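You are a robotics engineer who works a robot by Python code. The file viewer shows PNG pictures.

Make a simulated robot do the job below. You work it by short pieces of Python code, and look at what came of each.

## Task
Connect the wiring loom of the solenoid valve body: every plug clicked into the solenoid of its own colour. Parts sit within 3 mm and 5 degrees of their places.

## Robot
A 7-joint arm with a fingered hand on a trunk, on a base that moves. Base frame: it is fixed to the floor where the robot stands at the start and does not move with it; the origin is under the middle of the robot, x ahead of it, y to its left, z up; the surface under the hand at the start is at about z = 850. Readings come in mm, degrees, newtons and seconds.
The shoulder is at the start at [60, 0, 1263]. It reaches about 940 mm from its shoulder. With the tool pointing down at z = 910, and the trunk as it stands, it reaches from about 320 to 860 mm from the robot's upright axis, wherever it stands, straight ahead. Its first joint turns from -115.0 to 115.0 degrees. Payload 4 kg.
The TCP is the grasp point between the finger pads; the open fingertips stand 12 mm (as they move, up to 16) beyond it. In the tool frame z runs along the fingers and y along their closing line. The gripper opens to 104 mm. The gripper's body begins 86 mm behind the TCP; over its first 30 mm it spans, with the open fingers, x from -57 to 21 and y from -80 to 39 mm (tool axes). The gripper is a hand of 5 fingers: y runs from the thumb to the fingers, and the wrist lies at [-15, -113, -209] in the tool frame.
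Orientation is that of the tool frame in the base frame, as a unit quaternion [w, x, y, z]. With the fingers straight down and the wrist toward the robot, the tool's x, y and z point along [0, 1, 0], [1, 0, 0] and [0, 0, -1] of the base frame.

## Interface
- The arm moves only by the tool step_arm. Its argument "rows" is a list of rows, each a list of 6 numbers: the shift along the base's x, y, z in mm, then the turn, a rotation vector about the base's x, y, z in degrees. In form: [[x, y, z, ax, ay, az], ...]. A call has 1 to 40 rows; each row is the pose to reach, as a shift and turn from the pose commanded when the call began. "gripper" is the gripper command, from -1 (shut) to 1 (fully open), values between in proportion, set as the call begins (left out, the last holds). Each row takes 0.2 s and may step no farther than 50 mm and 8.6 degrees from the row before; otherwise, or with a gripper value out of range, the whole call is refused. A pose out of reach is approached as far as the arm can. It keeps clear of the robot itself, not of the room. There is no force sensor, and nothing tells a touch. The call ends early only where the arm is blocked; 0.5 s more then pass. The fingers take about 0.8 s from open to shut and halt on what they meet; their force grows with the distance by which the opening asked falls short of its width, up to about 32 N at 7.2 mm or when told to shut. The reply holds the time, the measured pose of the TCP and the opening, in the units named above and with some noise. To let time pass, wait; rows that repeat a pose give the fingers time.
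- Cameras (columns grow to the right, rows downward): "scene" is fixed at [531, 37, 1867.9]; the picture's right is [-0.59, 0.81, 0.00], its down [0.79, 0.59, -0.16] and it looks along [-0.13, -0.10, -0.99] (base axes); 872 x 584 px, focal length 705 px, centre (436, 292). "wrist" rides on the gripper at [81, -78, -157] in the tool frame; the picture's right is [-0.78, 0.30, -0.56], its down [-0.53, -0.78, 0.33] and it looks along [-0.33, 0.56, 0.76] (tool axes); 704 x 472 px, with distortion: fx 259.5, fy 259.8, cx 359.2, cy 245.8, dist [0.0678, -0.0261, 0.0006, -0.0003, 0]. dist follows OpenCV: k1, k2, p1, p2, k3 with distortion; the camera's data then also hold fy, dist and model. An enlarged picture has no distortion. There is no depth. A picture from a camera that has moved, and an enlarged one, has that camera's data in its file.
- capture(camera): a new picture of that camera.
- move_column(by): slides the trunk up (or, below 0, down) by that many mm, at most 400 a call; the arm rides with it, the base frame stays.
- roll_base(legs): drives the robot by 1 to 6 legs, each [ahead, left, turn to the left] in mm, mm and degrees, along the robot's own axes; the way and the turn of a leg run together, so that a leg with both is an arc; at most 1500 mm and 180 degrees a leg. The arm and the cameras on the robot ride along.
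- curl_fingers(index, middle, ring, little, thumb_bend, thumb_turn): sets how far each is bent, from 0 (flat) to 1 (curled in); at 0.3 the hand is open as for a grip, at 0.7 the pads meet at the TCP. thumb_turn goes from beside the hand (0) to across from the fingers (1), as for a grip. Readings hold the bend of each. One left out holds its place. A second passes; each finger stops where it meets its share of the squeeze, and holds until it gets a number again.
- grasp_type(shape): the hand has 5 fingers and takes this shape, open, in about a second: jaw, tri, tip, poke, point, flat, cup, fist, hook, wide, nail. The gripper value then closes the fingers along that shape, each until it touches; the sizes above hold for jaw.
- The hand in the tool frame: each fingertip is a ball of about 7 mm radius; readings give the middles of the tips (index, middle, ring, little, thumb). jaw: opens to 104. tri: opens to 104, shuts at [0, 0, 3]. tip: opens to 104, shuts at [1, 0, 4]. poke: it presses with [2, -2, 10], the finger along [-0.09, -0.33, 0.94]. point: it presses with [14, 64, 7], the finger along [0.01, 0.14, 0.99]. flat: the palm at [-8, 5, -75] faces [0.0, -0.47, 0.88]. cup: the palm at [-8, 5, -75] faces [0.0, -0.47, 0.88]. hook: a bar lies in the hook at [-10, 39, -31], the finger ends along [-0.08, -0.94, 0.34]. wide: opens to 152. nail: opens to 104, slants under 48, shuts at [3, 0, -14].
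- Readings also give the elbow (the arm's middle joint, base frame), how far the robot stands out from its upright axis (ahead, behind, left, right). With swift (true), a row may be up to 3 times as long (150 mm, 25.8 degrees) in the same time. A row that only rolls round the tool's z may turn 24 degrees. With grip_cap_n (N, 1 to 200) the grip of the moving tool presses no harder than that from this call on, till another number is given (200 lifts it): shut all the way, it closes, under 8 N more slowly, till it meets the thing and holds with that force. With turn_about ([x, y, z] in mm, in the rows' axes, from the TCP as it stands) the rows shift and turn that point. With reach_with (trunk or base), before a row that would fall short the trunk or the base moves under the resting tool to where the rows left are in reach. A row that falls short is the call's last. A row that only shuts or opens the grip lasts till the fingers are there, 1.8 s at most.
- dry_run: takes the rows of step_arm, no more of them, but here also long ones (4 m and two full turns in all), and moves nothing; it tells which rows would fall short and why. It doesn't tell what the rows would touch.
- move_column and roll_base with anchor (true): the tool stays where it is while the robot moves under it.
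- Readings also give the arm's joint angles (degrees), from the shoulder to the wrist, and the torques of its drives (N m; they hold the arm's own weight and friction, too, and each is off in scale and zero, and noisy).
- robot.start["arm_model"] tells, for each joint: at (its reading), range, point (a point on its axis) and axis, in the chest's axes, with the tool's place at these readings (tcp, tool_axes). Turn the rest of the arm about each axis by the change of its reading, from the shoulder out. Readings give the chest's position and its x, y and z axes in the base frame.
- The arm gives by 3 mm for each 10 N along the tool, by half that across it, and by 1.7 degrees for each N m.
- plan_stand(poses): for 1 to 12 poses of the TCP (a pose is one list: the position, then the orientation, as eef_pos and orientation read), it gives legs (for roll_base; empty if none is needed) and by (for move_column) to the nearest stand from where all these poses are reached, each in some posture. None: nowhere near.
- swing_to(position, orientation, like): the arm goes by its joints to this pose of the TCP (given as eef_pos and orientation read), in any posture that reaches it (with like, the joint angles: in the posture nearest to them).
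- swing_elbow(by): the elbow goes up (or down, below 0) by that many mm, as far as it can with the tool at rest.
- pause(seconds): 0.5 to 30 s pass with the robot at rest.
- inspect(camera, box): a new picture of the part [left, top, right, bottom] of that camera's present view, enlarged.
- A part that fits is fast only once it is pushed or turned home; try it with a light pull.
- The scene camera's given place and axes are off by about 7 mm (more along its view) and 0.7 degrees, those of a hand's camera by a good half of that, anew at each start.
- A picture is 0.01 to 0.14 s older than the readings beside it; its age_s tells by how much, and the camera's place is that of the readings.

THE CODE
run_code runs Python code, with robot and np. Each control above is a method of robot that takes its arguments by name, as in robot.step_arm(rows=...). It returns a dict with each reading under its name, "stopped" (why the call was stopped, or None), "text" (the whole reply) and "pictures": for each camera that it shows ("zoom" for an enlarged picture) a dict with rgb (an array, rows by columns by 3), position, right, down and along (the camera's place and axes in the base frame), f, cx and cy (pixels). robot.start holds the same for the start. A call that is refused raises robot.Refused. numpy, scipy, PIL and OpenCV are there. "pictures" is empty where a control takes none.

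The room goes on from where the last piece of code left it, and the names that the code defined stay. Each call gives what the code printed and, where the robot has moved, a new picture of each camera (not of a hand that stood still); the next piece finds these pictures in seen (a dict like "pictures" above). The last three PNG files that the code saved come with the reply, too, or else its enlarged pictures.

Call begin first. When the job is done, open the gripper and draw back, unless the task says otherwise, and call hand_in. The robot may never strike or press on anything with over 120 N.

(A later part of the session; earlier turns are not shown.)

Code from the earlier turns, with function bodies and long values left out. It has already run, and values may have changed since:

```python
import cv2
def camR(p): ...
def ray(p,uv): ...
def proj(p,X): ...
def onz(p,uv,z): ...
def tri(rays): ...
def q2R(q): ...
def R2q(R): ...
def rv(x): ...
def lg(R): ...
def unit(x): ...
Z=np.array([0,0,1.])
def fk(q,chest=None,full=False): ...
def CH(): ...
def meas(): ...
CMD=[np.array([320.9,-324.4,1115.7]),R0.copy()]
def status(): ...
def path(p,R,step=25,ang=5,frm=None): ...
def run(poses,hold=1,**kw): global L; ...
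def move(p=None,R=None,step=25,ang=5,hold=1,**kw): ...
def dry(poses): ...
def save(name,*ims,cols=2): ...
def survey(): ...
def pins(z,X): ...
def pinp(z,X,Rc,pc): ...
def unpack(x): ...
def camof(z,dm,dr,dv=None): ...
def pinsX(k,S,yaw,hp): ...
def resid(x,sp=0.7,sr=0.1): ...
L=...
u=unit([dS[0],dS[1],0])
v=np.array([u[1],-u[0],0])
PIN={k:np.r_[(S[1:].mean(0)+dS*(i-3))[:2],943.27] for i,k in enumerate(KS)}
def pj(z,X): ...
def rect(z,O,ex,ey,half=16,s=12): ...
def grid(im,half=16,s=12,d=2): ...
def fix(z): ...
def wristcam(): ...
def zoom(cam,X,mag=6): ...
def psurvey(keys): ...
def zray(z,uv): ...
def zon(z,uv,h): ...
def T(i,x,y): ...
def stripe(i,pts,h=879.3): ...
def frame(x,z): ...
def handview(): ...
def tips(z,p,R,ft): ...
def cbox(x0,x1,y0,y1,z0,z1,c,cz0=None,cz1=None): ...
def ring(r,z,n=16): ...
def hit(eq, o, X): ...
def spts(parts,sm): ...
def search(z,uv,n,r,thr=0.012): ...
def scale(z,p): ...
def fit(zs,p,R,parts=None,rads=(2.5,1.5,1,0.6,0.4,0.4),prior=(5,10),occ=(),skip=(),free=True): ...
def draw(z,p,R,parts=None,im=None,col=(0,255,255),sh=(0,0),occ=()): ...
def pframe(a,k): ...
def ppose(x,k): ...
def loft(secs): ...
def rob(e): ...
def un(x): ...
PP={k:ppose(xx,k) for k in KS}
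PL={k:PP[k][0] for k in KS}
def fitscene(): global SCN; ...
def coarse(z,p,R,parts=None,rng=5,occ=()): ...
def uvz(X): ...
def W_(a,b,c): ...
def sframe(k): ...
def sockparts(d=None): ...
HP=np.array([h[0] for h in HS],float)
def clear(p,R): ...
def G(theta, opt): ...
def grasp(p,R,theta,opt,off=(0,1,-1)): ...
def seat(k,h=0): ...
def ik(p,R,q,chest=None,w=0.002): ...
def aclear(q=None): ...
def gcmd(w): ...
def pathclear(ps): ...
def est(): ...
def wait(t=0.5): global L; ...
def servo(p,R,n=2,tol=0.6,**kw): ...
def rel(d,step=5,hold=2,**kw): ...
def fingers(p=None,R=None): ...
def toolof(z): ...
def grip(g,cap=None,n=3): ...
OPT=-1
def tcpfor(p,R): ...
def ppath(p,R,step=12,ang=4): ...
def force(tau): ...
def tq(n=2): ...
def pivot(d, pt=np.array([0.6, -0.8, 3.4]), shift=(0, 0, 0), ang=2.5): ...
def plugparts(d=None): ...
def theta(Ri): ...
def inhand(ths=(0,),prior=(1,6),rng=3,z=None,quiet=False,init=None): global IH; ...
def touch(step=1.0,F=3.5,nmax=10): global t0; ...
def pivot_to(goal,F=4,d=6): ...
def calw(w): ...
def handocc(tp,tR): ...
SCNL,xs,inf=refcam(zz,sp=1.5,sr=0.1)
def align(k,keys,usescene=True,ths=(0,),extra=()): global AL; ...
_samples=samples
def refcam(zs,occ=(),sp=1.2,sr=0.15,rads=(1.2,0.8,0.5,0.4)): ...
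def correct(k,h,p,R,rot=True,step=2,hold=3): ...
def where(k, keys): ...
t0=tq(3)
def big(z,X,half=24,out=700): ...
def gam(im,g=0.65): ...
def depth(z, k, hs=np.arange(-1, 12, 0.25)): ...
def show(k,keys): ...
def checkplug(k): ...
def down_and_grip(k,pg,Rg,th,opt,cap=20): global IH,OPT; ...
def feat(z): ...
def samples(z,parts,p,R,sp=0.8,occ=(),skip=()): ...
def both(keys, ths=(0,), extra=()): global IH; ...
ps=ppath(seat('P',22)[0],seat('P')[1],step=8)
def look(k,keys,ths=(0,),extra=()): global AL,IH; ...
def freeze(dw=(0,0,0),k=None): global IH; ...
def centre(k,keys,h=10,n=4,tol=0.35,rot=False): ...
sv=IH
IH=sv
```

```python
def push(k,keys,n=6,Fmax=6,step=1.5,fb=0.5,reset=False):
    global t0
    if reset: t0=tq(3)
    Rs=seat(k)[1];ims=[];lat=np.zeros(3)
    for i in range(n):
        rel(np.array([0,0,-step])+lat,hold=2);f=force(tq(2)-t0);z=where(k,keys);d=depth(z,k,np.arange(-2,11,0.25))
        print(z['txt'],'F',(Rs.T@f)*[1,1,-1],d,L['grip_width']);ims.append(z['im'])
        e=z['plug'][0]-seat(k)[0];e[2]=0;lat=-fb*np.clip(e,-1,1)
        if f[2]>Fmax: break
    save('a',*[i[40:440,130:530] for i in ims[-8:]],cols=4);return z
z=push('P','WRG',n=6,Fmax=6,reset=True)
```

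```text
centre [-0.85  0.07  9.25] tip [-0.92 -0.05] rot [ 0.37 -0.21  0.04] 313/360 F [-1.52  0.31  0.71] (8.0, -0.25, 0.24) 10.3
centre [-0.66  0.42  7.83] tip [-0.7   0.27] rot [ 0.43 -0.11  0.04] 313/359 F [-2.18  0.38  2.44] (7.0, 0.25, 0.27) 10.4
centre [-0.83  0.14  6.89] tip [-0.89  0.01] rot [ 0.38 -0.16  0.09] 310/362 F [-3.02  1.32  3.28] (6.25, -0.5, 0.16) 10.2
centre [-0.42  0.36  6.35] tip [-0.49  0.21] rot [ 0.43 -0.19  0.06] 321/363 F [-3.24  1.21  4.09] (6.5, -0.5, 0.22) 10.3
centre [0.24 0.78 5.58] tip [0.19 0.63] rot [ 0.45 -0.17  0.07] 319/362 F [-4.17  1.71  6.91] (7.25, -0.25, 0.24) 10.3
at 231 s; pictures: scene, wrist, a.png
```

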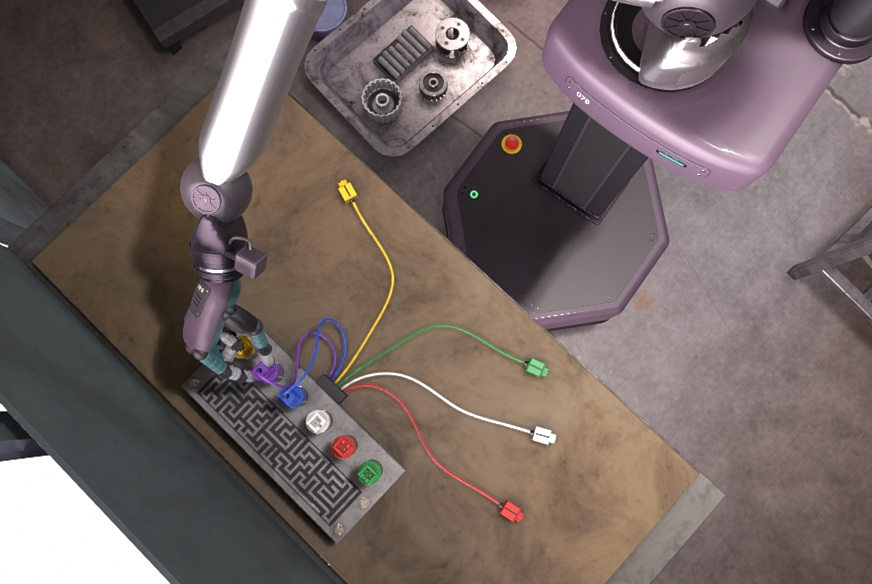

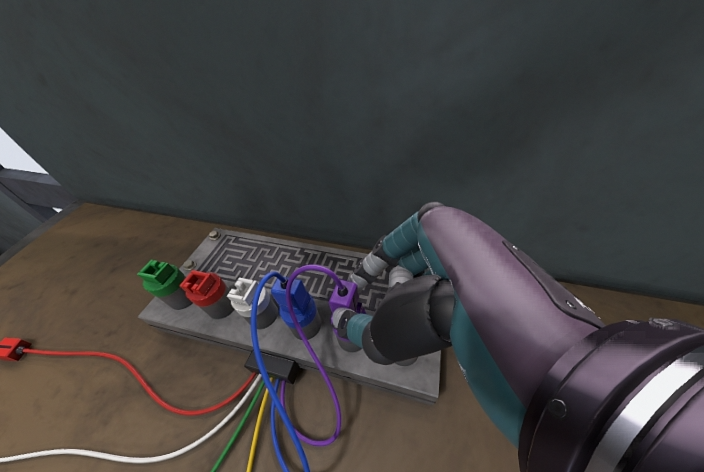

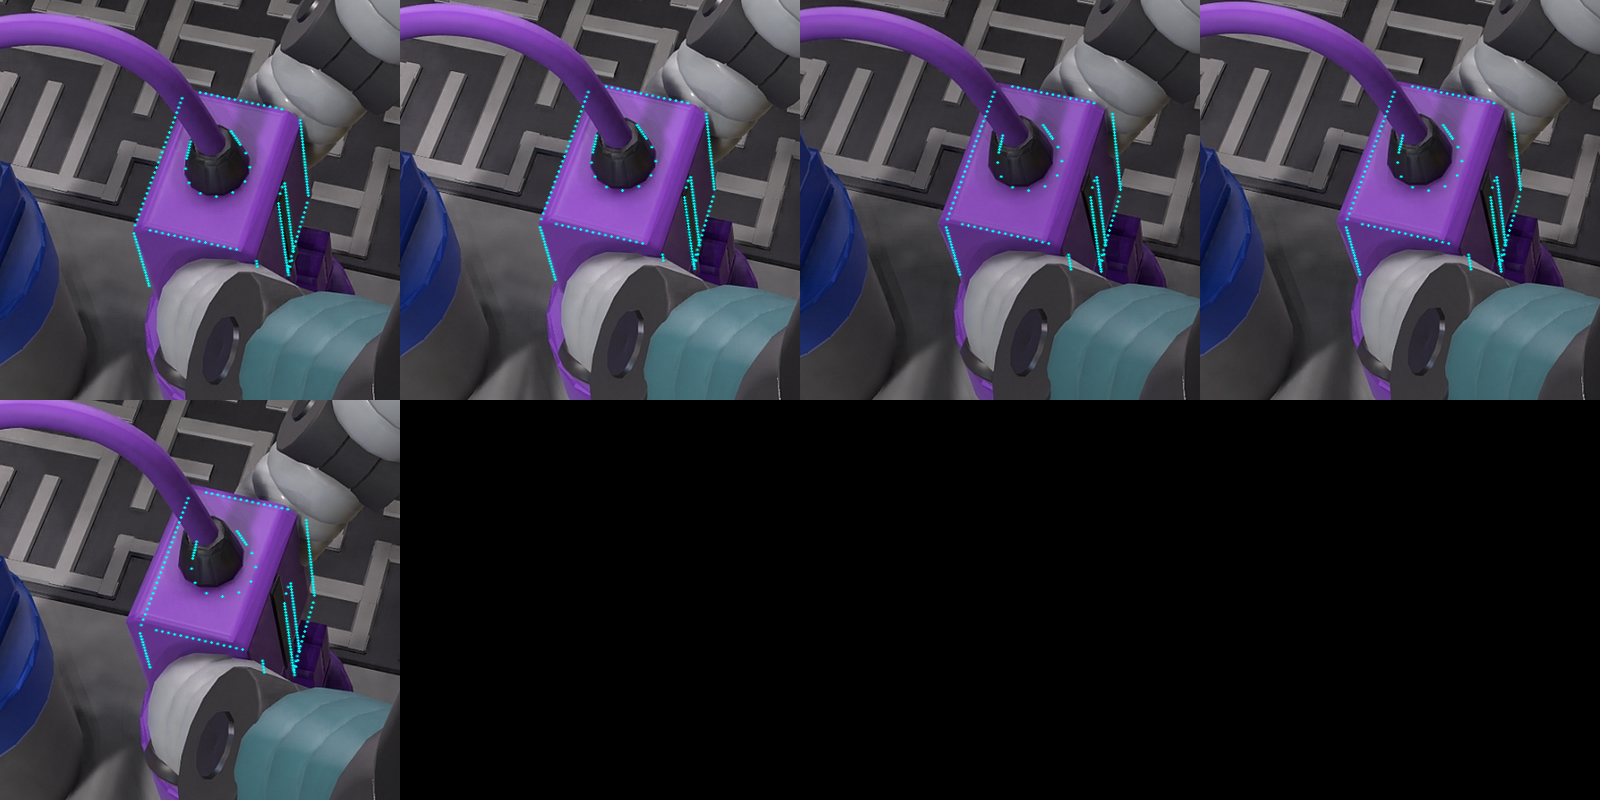

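```python
sv=IH;p,R=look('P','PBWRG',ths=(-4,0,4),extra=[(seat('B')[0],15)]);IH=sv
print(L['fingertips'][0],L['fingertips'][4],np.array(L['joint torques'])-t0)
```

```text
in hand [ 3.69 -3.56  3.49] theta 47.6 w [-0.04  1.    0.08] tips in plug [14.52  1.91  0.68] [-12.79   0.98   1.52] inl 125/173
cam corr [ 0.18  1.57  1.34  0.06 -0.12 -0.  ] 406/461
wrist centre(w,k,up) [-0.19  0.03  7.22] tip [-0.76  0.66] rot(w,k,a) [-1.93 -1.72  0.78]
scene centre(w,k,up) [ 0.24 -0.5   7.12] tip [ 0.24 -0.01] rot(w,k,a) [-1.47  0.03  3.53]
   inl 96 132
[1.3, 10.9, 3.9] [2.4, -16.4, 2.9] [-1.17  2.64 -1.51  0.12 -0.32 -0.58 -0.28]
at 231 s; pictures: a.png
```

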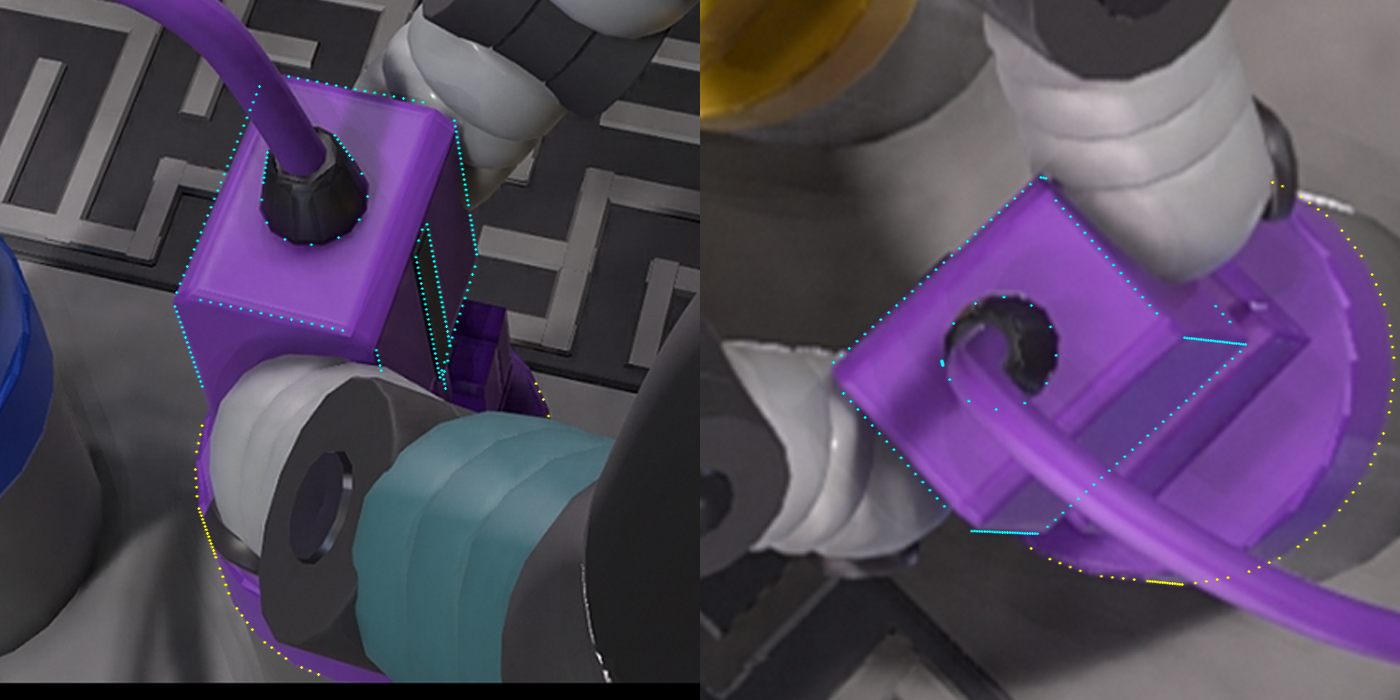

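```python
def track(k,keys,extra=()):
    global IH,TR
    z=where(k,keys);p,R=TR
    p,R,inf=fit([z],coarse(z,p,R,rng=2.5,occ=z['occ']),R,rads=(1.2,0.8,0.6,0.4),prior=((0.3,0.3,3),3),occ=z['occ'])
    ps,Rs=seat(k);z['plug2']=(p,R);z['im']=draw(z,p,R,occ=z['occ']);TR=(ps+Z*(p[2]-ps[2]),Rs)
    z['h']=(p-ps)[2]
    z['txt2']='plug %s tip %s rot %s inl %d/%d | hand %s'%((Rs.T@(p-ps))*[1,1,-1],(Rs.T@(p+R[:,2]*19-ps-Rs[:,2]*19))[:2],lg(Rs.T@R).round(1),inf['inl'],inf['tot'],(Rs.T@(z['plug'][0]-ps))*[1,1,-1])
    return z
def push(k,keys,moves,Fmax=16):
    Rs=seat(k)[1];ims=[]
    for m in moves:
        rel(Rs@(np.array(m)*[1,1,-1]),hold=2);f=force(tq(2)-t0);z=track(k,keys)
        print(z['txt2'],'F',((Rs.T@f)*[1,1,-1]).round(1),depth(z,k,np.arange(-2,11,0.25)));ims.append(z['im'])
        if f[2]>Fmax: break
    save('a',*[i[40:440,130:530] for i in ims[-8:]],cols=4);return z
TR=seat('P',7)
z=push('P','WRG',[(-0.5,0.3,-1.5),(0,0,-1.5),(0,0,-1.5),(0,0,-1.5)],Fmax=13)
```

```text
plug [-0.42  0.2   7.15] tip [-0.94  0.61] rot [-1.3 -1.6  1.1] inl 124/173 | hand [-0.01  1.03  5.23] F [-3.6  1.6  8.4] (6.75, 0, 0.25)
plug [-0.77  0.49  6.56] tip [-1.33  0.8 ] rot [-0.9 -1.7  0.8] inl 127/174 | hand [-0.15  1.23  4.24] F [-3.1  1.5  8.7] (5.5, 0, 0.25)
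plug [-0.53  0.38  6.  ] tip [-1.26  0.76] rot [-1.1 -2.2  0.9] inl 131/174 | hand [0.14 1.22 3.58] F [-4.1  2.  10.1] (5.25, 0, 0.24)
plug [-0.48  0.52  5.56] tip [-1.21  0.75] rot [-0.7 -2.2  1.1] inl 136/177 | hand [0.23 1.39 2.88] F [-4.5  1.8 12.3] (5.0, 0.25, 0.26)
at 235 s; pictures: scene, wrist, a.png
```

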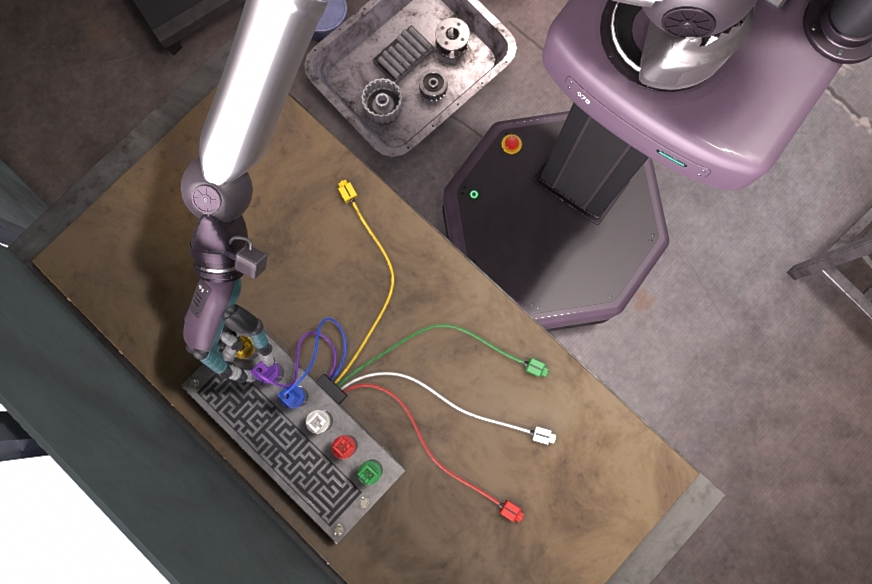

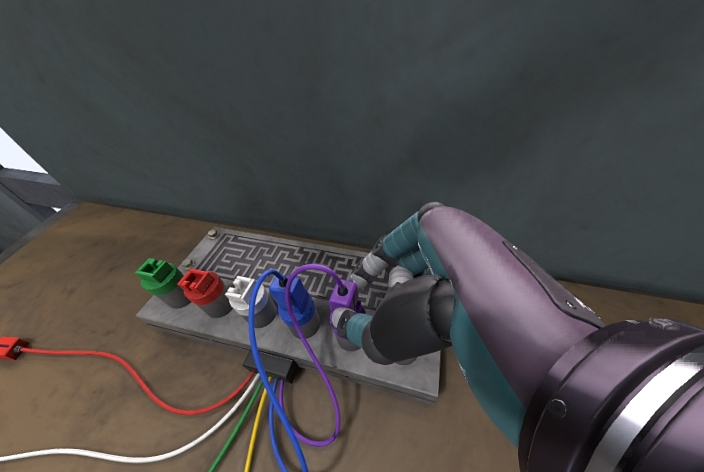

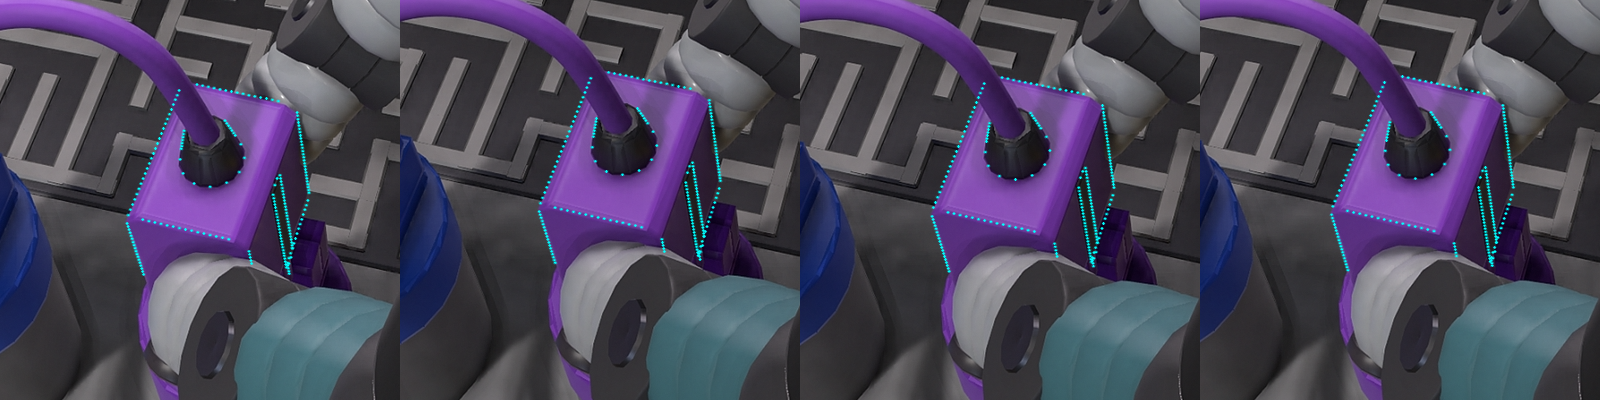

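```python
z=push('P','WRG',[(-0.5,-0.3,-1.5),(0,0,-1.5),(0,0,-1.5),(0,0,-1.5),(0,0,-1.5)],Fmax=19)
```

```text
plug [-0.53  0.24  4.95] tip [-1.18  0.76] rot [-1.6 -2.   1. ] inl 130/170 | hand [0.03 1.18 2.19] F [-4.3  2.3 14.8] (4.5, 0, 0.25)
plug [-0.81  0.78  2.3 ] tip [-1.91  0.9 ] rot [-0.4 -3.3  0.6] inl 122/168 | hand [ 0.08  1.41 -0.96] F [-3.7  1.7 10.5] (1.5, 0.5, 0.25)
plug [-0.62  0.47  1.33] tip [-1.21  0.71] rot [-0.7 -1.8  0.5] inl 127/174 | hand [ 0.01  1.   -1.43] F [-3.4  2.6 11.8] (0.75, 0.25, 0.25)
plug [-0.42  0.42  1.03] tip [-0.93  0.57] rot [-0.4 -1.6  0.5] inl 133/176 | hand [-0.01  1.15 -1.73] F [-3.   1.4 13.9] (0.5, 0.25, 0.25)
plug [-0.31  0.36  0.91] tip [-0.73  0.49] rot [-0.4 -1.3  0.4] inl 133/177 | hand [-0.12  1.14 -1.94] F [-1.9  1.4 15.6] (0.5, 0.25, 0.25)
at 242 s; pictures: scene, wrist, a.png
```

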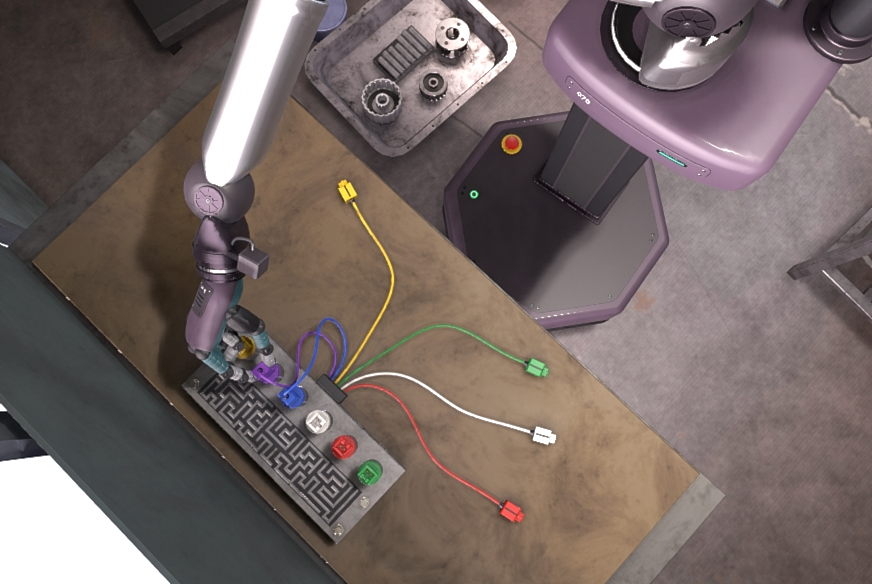

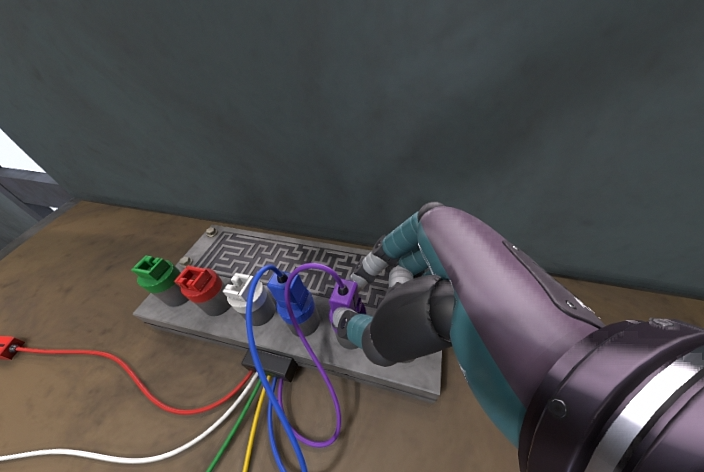

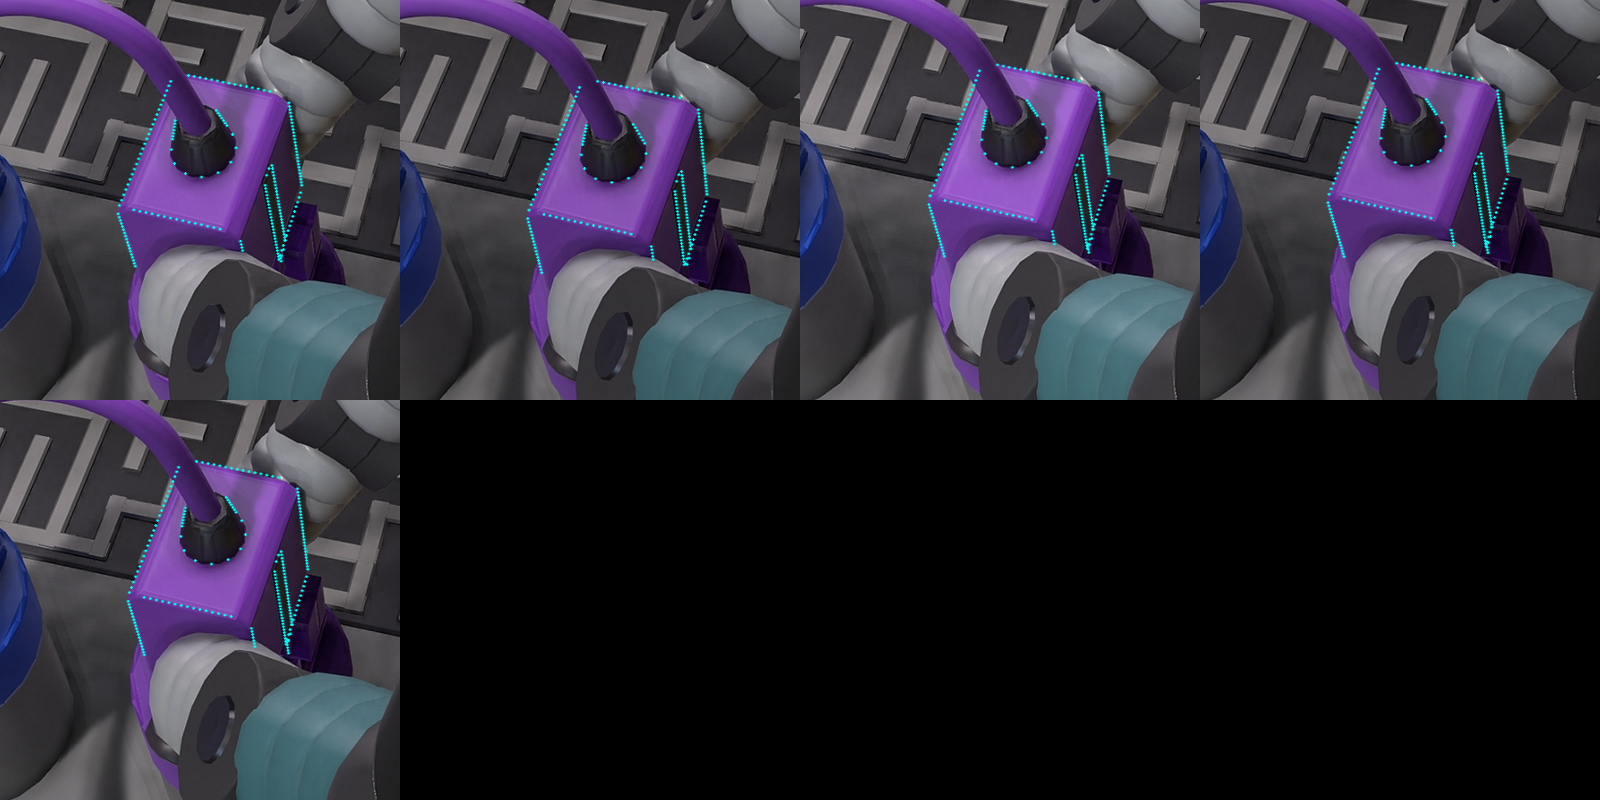

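```python
def pulltest(k,keys,F=-4):
    Rs=seat(k)[1];ims=[]
    for i in range(12):
        f=force(tq(2)-t0)
        if f[2]<F: break
        rel([0,0,float(np.clip((f[2]-F)/2.5,1,6))],step=2,hold=2);f=force(tq(2)-t0);z=track(k,keys);print(z['txt2'],'F',((Rs.T@f)*[1,1,-1]).round(1));ims.append(z['im'])
        if z['h']>3: print('came out');break
    save('a',*[i[40:440,130:530] for i in ims[-8:]],cols=4)
z=push('P','WRG',[(0,0,-2)],Fmax=19)
pulltest('P','WRG')
```

```text
plug [-0.41  0.38  1.05] tip [-0.93  0.47] rot [-0.3 -1.6  1.2] inl 131/175 | hand [ 0.07  0.95 -2.51] F [-1.   1.7 19.9] (0.5, 0.25, 0.24)
plug [-0.35  0.37  0.82] tip [-0.97  0.5 ] rot [-0.4 -1.9  1.3] inl 128/168 | hand [ 0.18  0.69 -1.73] F [-1.9  1.6 11.4]
plug [-0.33  0.24  0.77] tip [-0.86  0.47] rot [-0.7 -1.6  1.1] inl 128/169 | hand [ 0.18 -0.01 -0.4 ] F [-0.7  1.9  1.4]
plug [-0.25  0.18  0.6 ] tip [-0.81  0.48] rot [-0.9 -1.7  1.1] inl 124/170 | hand [ 0.17  0.01 -0.16] F [-0.6  2.7 -2.1]
plug [-0.19  0.06  0.6 ] tip [-0.78  0.5 ] rot [-1.4 -1.8  0.7] inl 130/173 | hand [-0.36  0.21  0.27] F [-1.1  3.  -4. ]
at 252 s; pictures: scene, wrist, a.png
```

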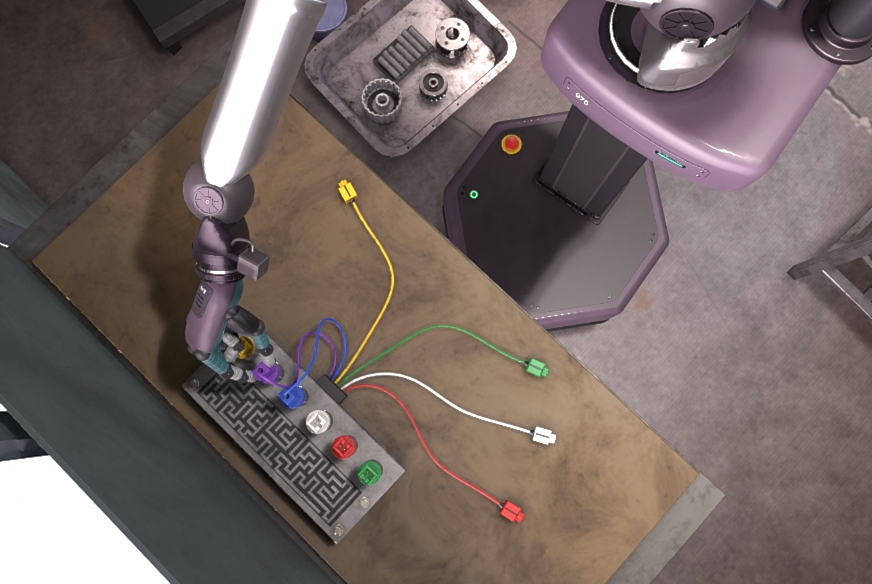

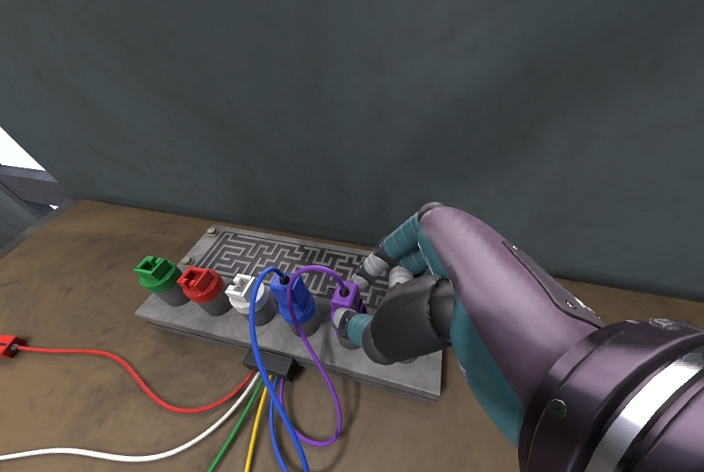

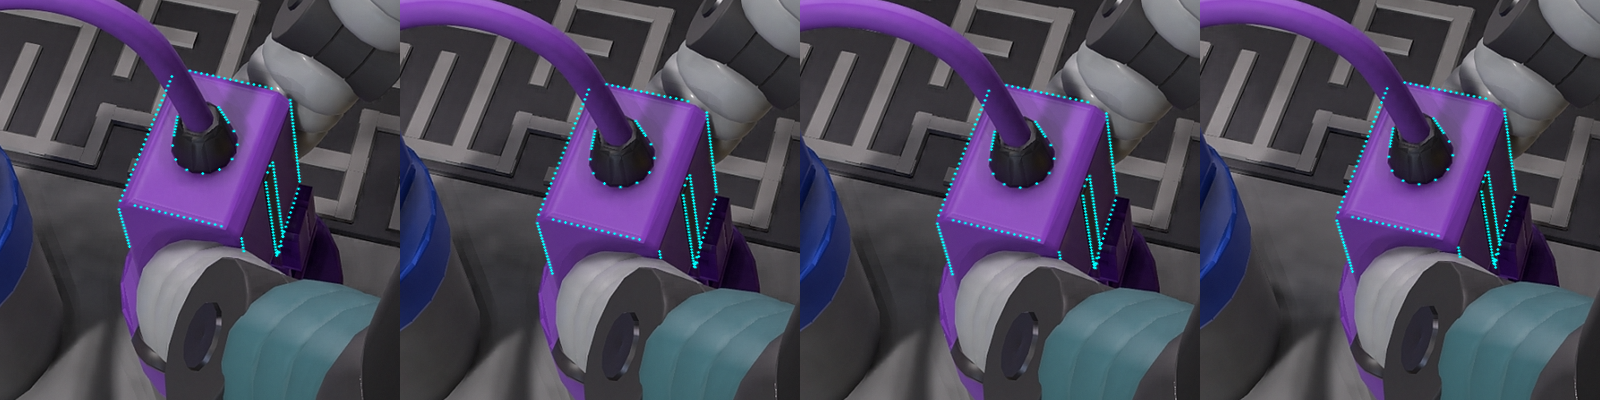

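```python
def release(w=32):
    rel([0,0,-1.8],hold=1);grip(gcmd(w),None,4)
release()
rel(-25*CMD[1][:,2],step=6,hold=0);rel(-40*CMD[1][:,2]+Z*40,step=15)
s=zoom('scene',seat('P')[0]);s['Rc'],s['pc']=SCNL;im1=draw(s,*seat('P'),im=draw(s,*seat('B')))
checkplug('Y')
pg,Rg=grasp(*PP['Y'],52,'B',off=(0,1.0,-2.5))
pm=W_(-220,-170,1060);Rm=rv(lg(Rg@CMD[1].T)/2)@CMD[1]
ps=path(pm,Rm);ps+=path(pg+Z*130,Rg,frm=ps[-1]);ps+=path(pg+Z*40,Rg,step=15,frm=ps[-1]);print(pathclear(ps),dry(ps[::2]).split('fingertips')[0])
print([uvz(pg+Rg@c).round() for c in HP[-3:]])
save('a',im1)
```

```text
grip 31.6 [0.3, 22.2, 3.6] [0.3, -25.2, 3.2] [0.57, 0.93, 0.96, 0.97, 0.58, 1.0]
Y moved [-0.    0.78 -0.03] [ 0.01 -0.06  1.  ] 90 184
{'panel': (124, 3), 'table': (47, 2), 'body': 147, 'sock': (94, 0)} every row is in reach

[array([ -53., -287.,  981.]), array([   1., -313., 1015.]), array([  21., -278.,  910.])]
at 257 s; pictures: scene, wrist, a.png
```

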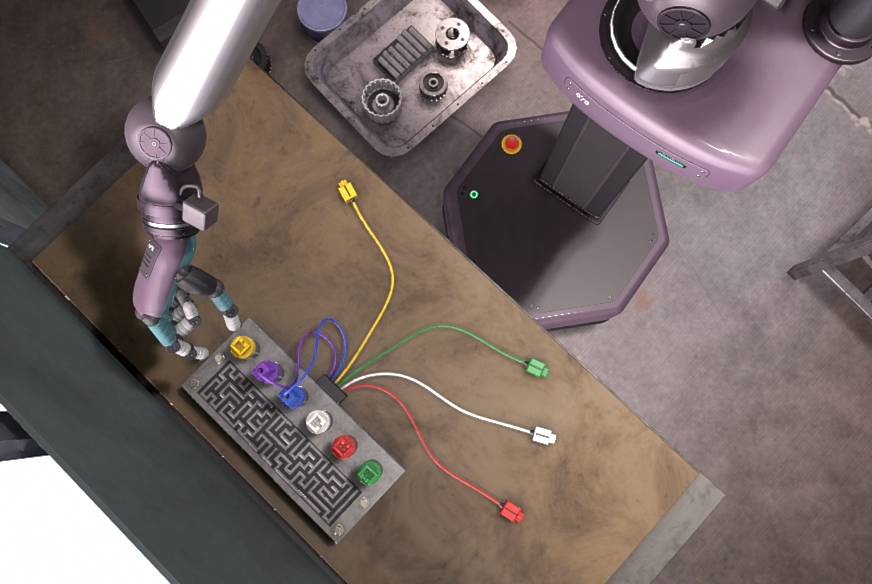

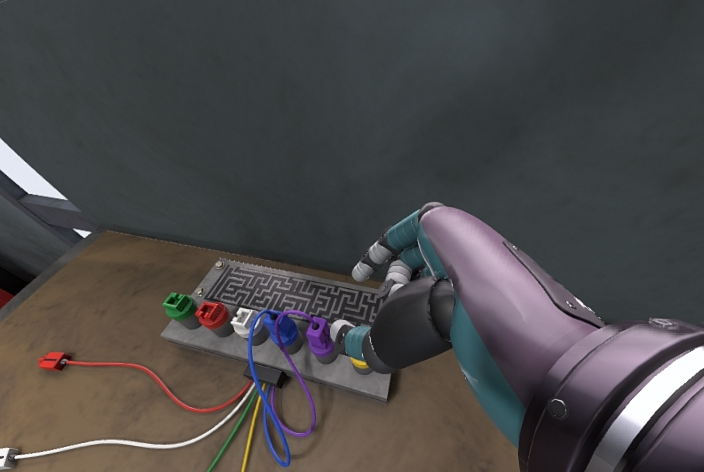

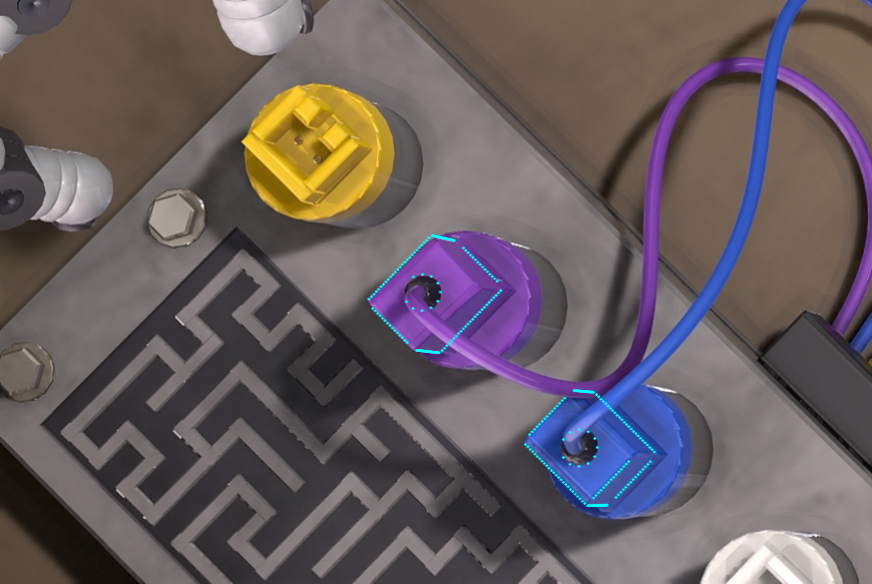

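```python
run(ps,hold=2,gripper=gcmd(34));status();print(aclear())
z=zoom('wrist',PL['Y'],mag=4);save('b',draw(z,*PP['Y']))
```

```text
t 263.2 pos [ 358.5 -248.1  914.7] err [0.97 1.03 0.02] [-0.04 -0.11 -0.1 ] grip 32.5 q [-22.4, 76.6, -31.2, 122.1, 58.9, -36.0, -31.9] stop None
forearm panel 402 table 148
at 263 s; pictures: scene, wrist, b.png
```

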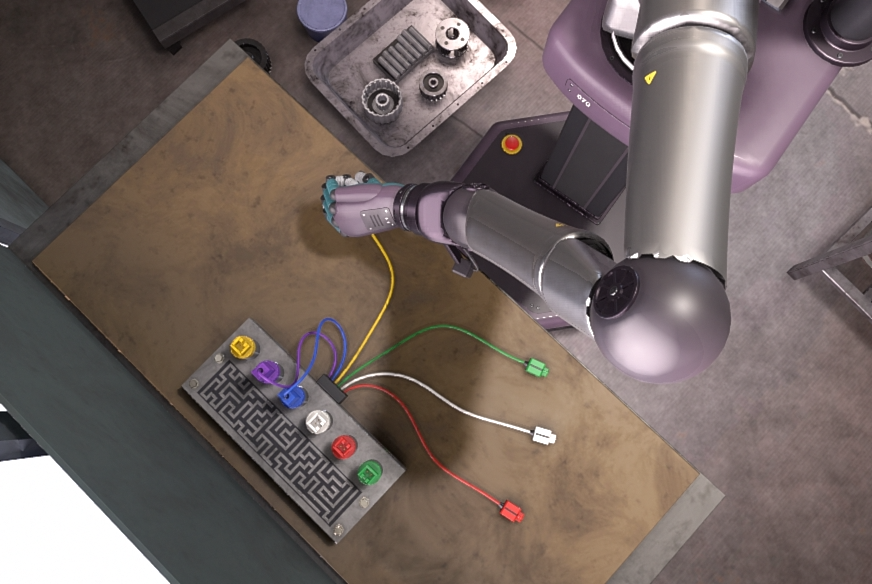

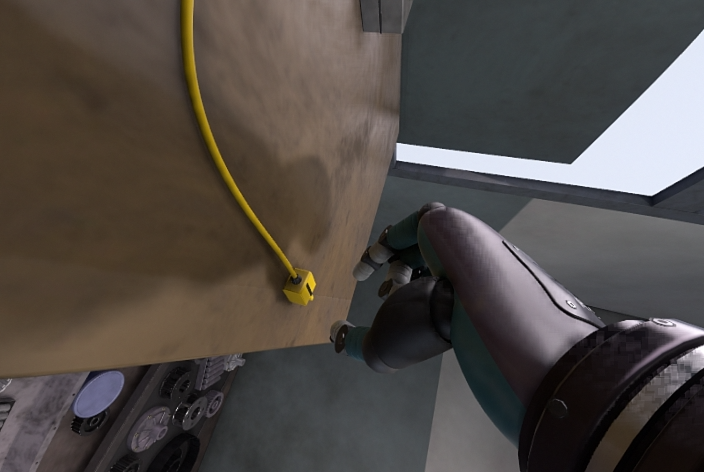

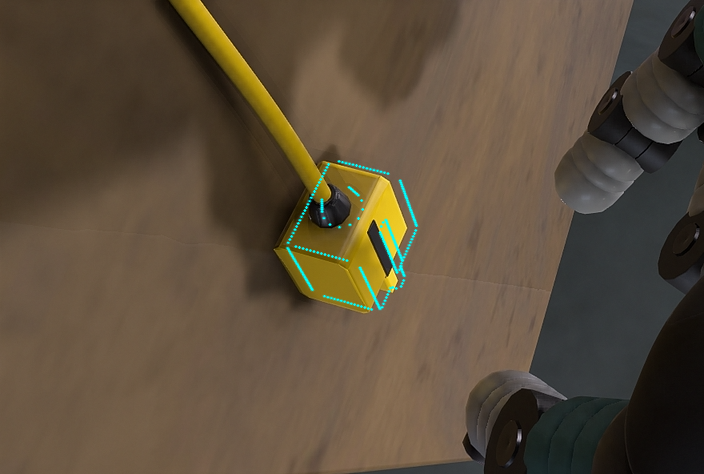

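```python
def down_and_grip(k,pg,Rg,th,opt,cap=20):
    global IH,OPT
    OPT=1 if opt=='A' else -1
    move(CMD[0]*[1,1,0]+Z*(pg[2]+10),step=10,hold=2);servo(pg+Z*10,Rg)
    rel([0,0,-10],step=4);servo(pg,Rg,n=1,tol=1.0)
    z0=zoom('wrist',PP[k][0])
    grip(-1,8,5);grip(-1,cap,3)
    tp,tR=toolof(z0);IH=(tR.T@(PP[k][0]-tp),tR.T@PP[k][1]);z1=inhand()
    rel([0,0,40],step=8);z2=inhand()
    save('a',*[i[36:436,127:627] for i in (draw(z0,*PP[k]),z1['im'],z2['im'])],cols=3)
down_and_grip('Y',pg,Rg,52,'B')
ps=ppath(W_(-170,-170,980),pframe(-Z,unit(-v-0.5*u)));print(pathclear(ps),dry(ps[::2]).split('fingertips')[0])
p2=tcpfor(seat('Y',30)[0]-50*v-25*u,seat('Y')[1]);print(dry(ps[::3]+[ps[-1],p2,tcpfor(*seat('Y',20)),tcpfor(*seat('Y',-10))]).split('fingertips')[0])
```

```text
servo err [-0.18  1.22  0.79] [0.22 0.18 0.23] cmd off [-0.87 -1.19  0.43]
servo err [0.02 0.1  0.34] [0.19 0.25 0.26] cmd off [ 0.13 -1.43  0.08]
grip 13.9 [-0.5, 12.9, 4.2] [-0.3, -15.3, 2.7] [0.64, 0.99, 1.0, 1.0, 0.64, 1.0]
grip 11.9 [1.2, 13.4, 4.2] [-0.3, -15.3, 2.7] [0.65, 1.0, 1.0, 1.0, 0.65, 1.0]
in hand [ 1.23 -1.03  3.86] theta 50.8 w [0.   1.   0.05] tips in plug [14.43  0.33 -0.26] [-14.32   1.39   0.61] inl 141/180
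in hand [ 0.99 -1.35  3.77] theta 50.9 w [-0.01  1.    0.06] tips in plug [14.74 -0.02 -0.64] [-13.97   1.29   0.77] inl 130/176
{'panel': (304, 0), 'table': (51, 2), 'body': 153, 'sock': (159, 0)} every row is in reach

every row is in reach
at 272 s; pictures: scene, wrist, a.png
```

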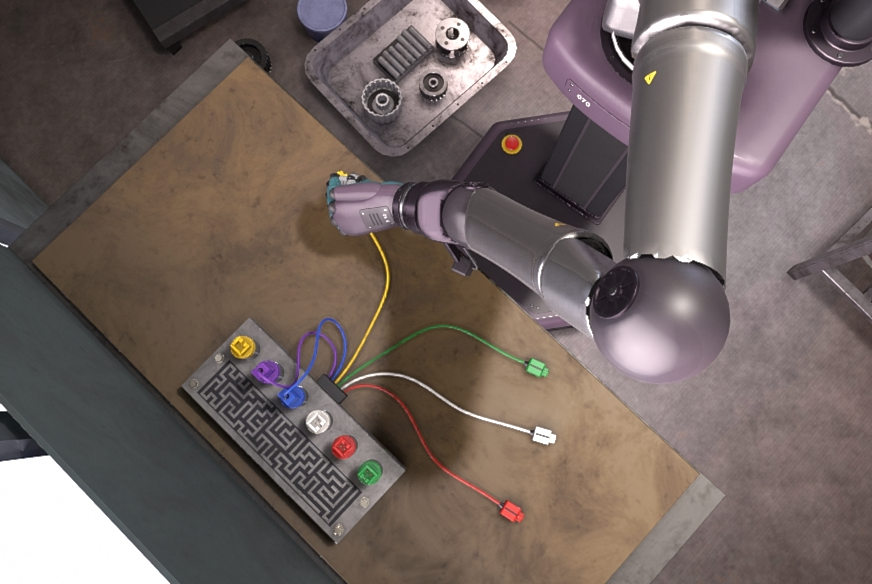

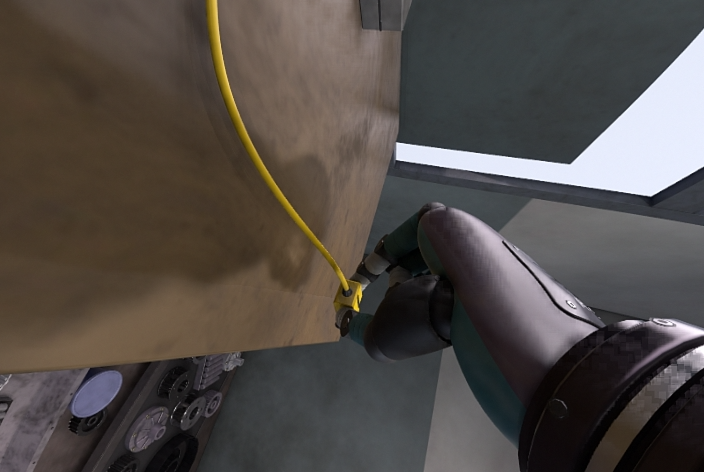

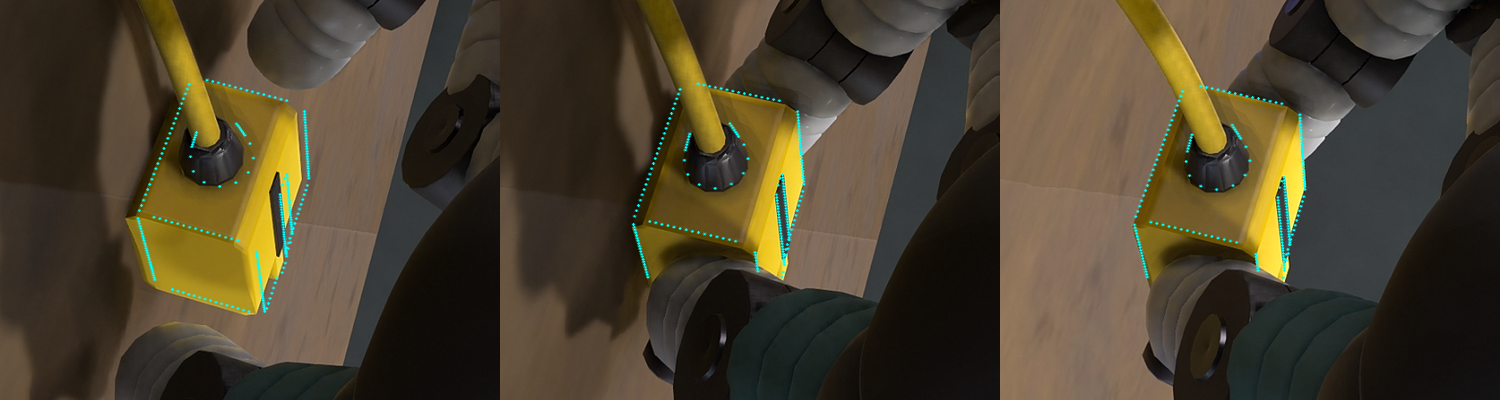

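```python
run(ps,hold=0);status();print(aclear())
ps=ppath(seat('Y',30)[0]-50*v-25*u,seat('Y')[1]);print(pathclear(ps),dry(ps).split('fingertips')[0])
run(ps,hold=2);status();print(aclear())
z=inhand(ths=(-4,0,4));s=zoom('scene',z['plug'][0],mag=4);s['Rc'],s['pc']=SCNL
save('a',z['im'],draw(s,*z['plug']))
```

```text
t 278.6 pos [ 435.6 -249.   983.1] err [-2.61  1.29  0.72] [-0.09 -0.05 -0.12] grip 11.9 q [42.0, 52.1, 1.2, 129.3, -6.1, -55.6, 49.5] stop None
forearm panel 461 table 222
{'panel': (192, 1), 'table': (122, 2), 'body': 90, 'sock': (48, 1)} every row is in reach

t 281.5 pos [ 559.  -235.   994.2] err [-1.19  2.06 -1.1 ] [0.23 0.13 0.19] grip 11.9 q [17.2, 52.8, 3.8, 109.4, 59.0, -45.4, 29.9] stop None
forearm panel 300 table 235
in hand [ 2.3  -1.88  1.6 ] theta 51.3 w [0.01 1.   0.01] tips in plug [15.3  -0.45  2.69] [-12.33   0.65   2.42] inl 151/173
at 282 s; pictures: scene, wrist, a.png
```

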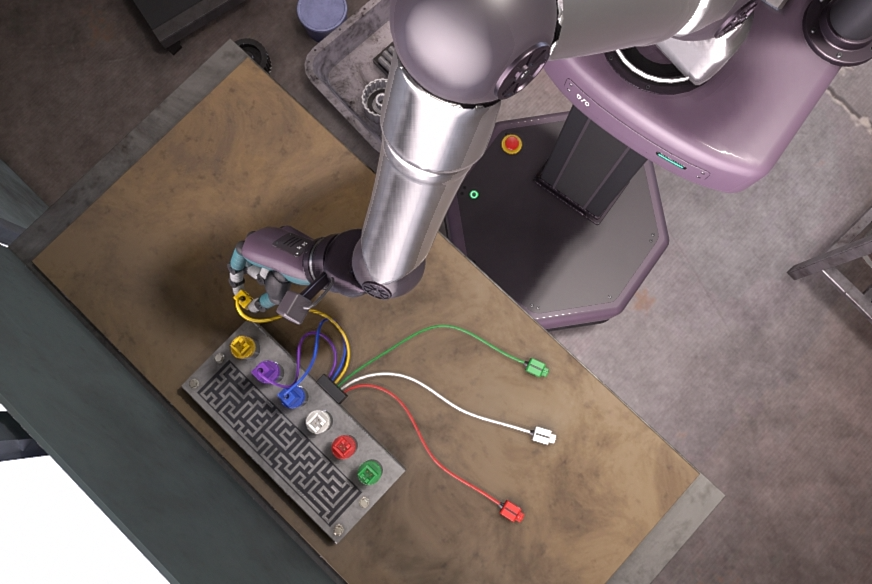

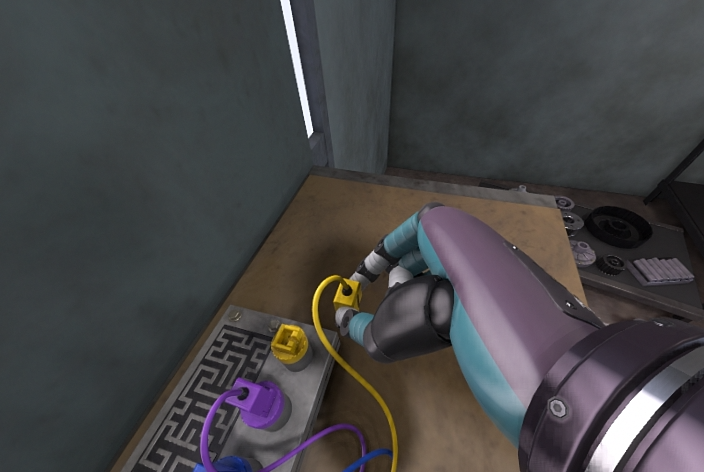

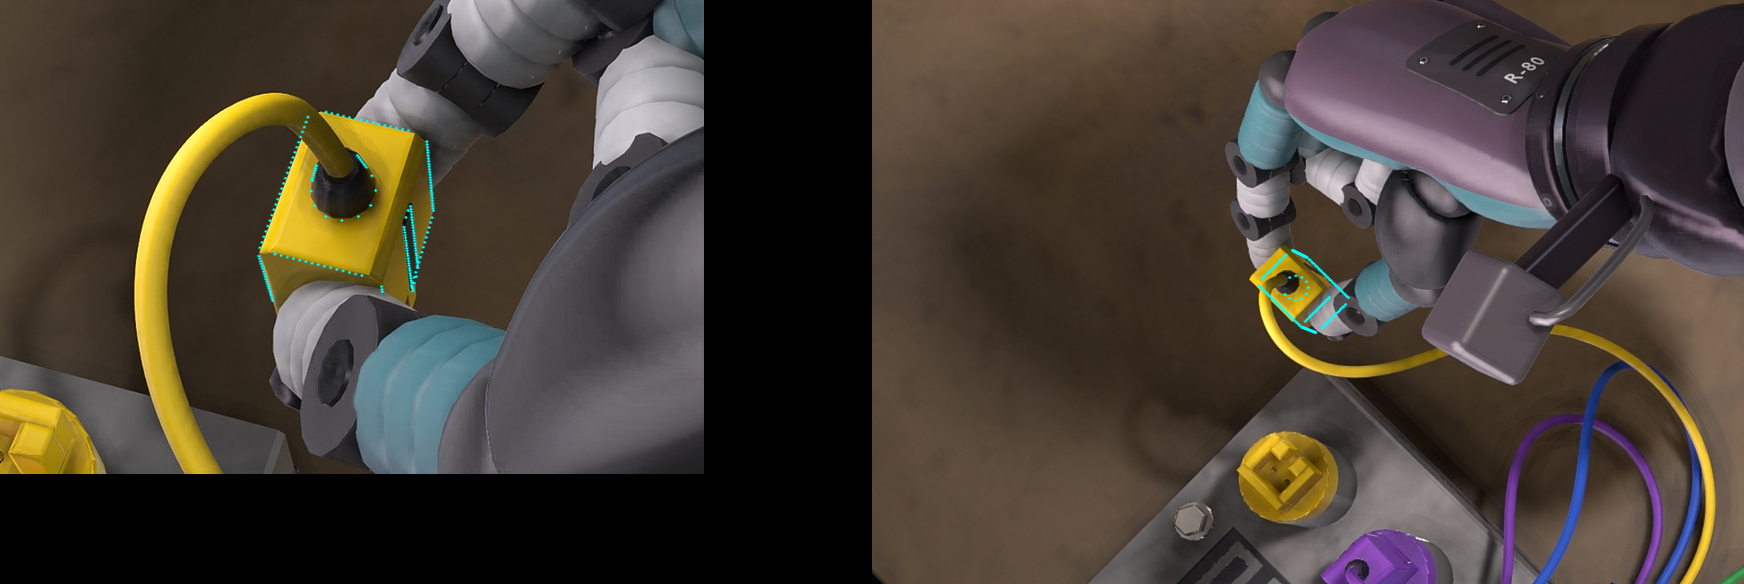

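```python
IH=(np.array([1.4,-1.0,3.4]),IH[1])
ps=ppath(*seat('Y',28),step=8);print(pathclear(ps));run(ps,hold=0)
run(ppath(*seat('Y',16),step=5),hold=3);status()
EX=[(seat('B')[0],15),(seat('P')[0],15)]
p,R=look('Y','YPB',extra=EX)
```

```text
{'panel': (142, 1), 'table': (129, 2), 'body': 86, 'sock': (31, 1)}
t 284.8 pos [ 612.7 -218.6  980.8] err [-0.32  0.08  0.1 ] [-0.15  0.15 -0.09] grip 11.8 q [15.0, 57.2, 5.1, 99.0, 67.9, -42.1, 21.9] stop None
in hand [ 2.52 -2.21  1.09] theta 51.1 w [0.01 1.   0.02] tips in plug [15.65 -0.54  3.13] [-11.98   0.45   3.01] inl 137/174
cam corr [-1.02 -1.15  0.5  -0.01  0.01  0.02] 93/100
wrist centre(w,k,up) [-0.04  0.5  18.97] tip [-0.06  0.64] rot(w,k,a) [-0.42 -0.05  0.07]
scene centre(w,k,up) [ 0.37  0.58 19.04] tip [0.46 0.87] rot(w,k,a) [-0.87  0.26  0.03]
   inl 77 127
at 291 s; pictures: scene, wrist, a.png
```

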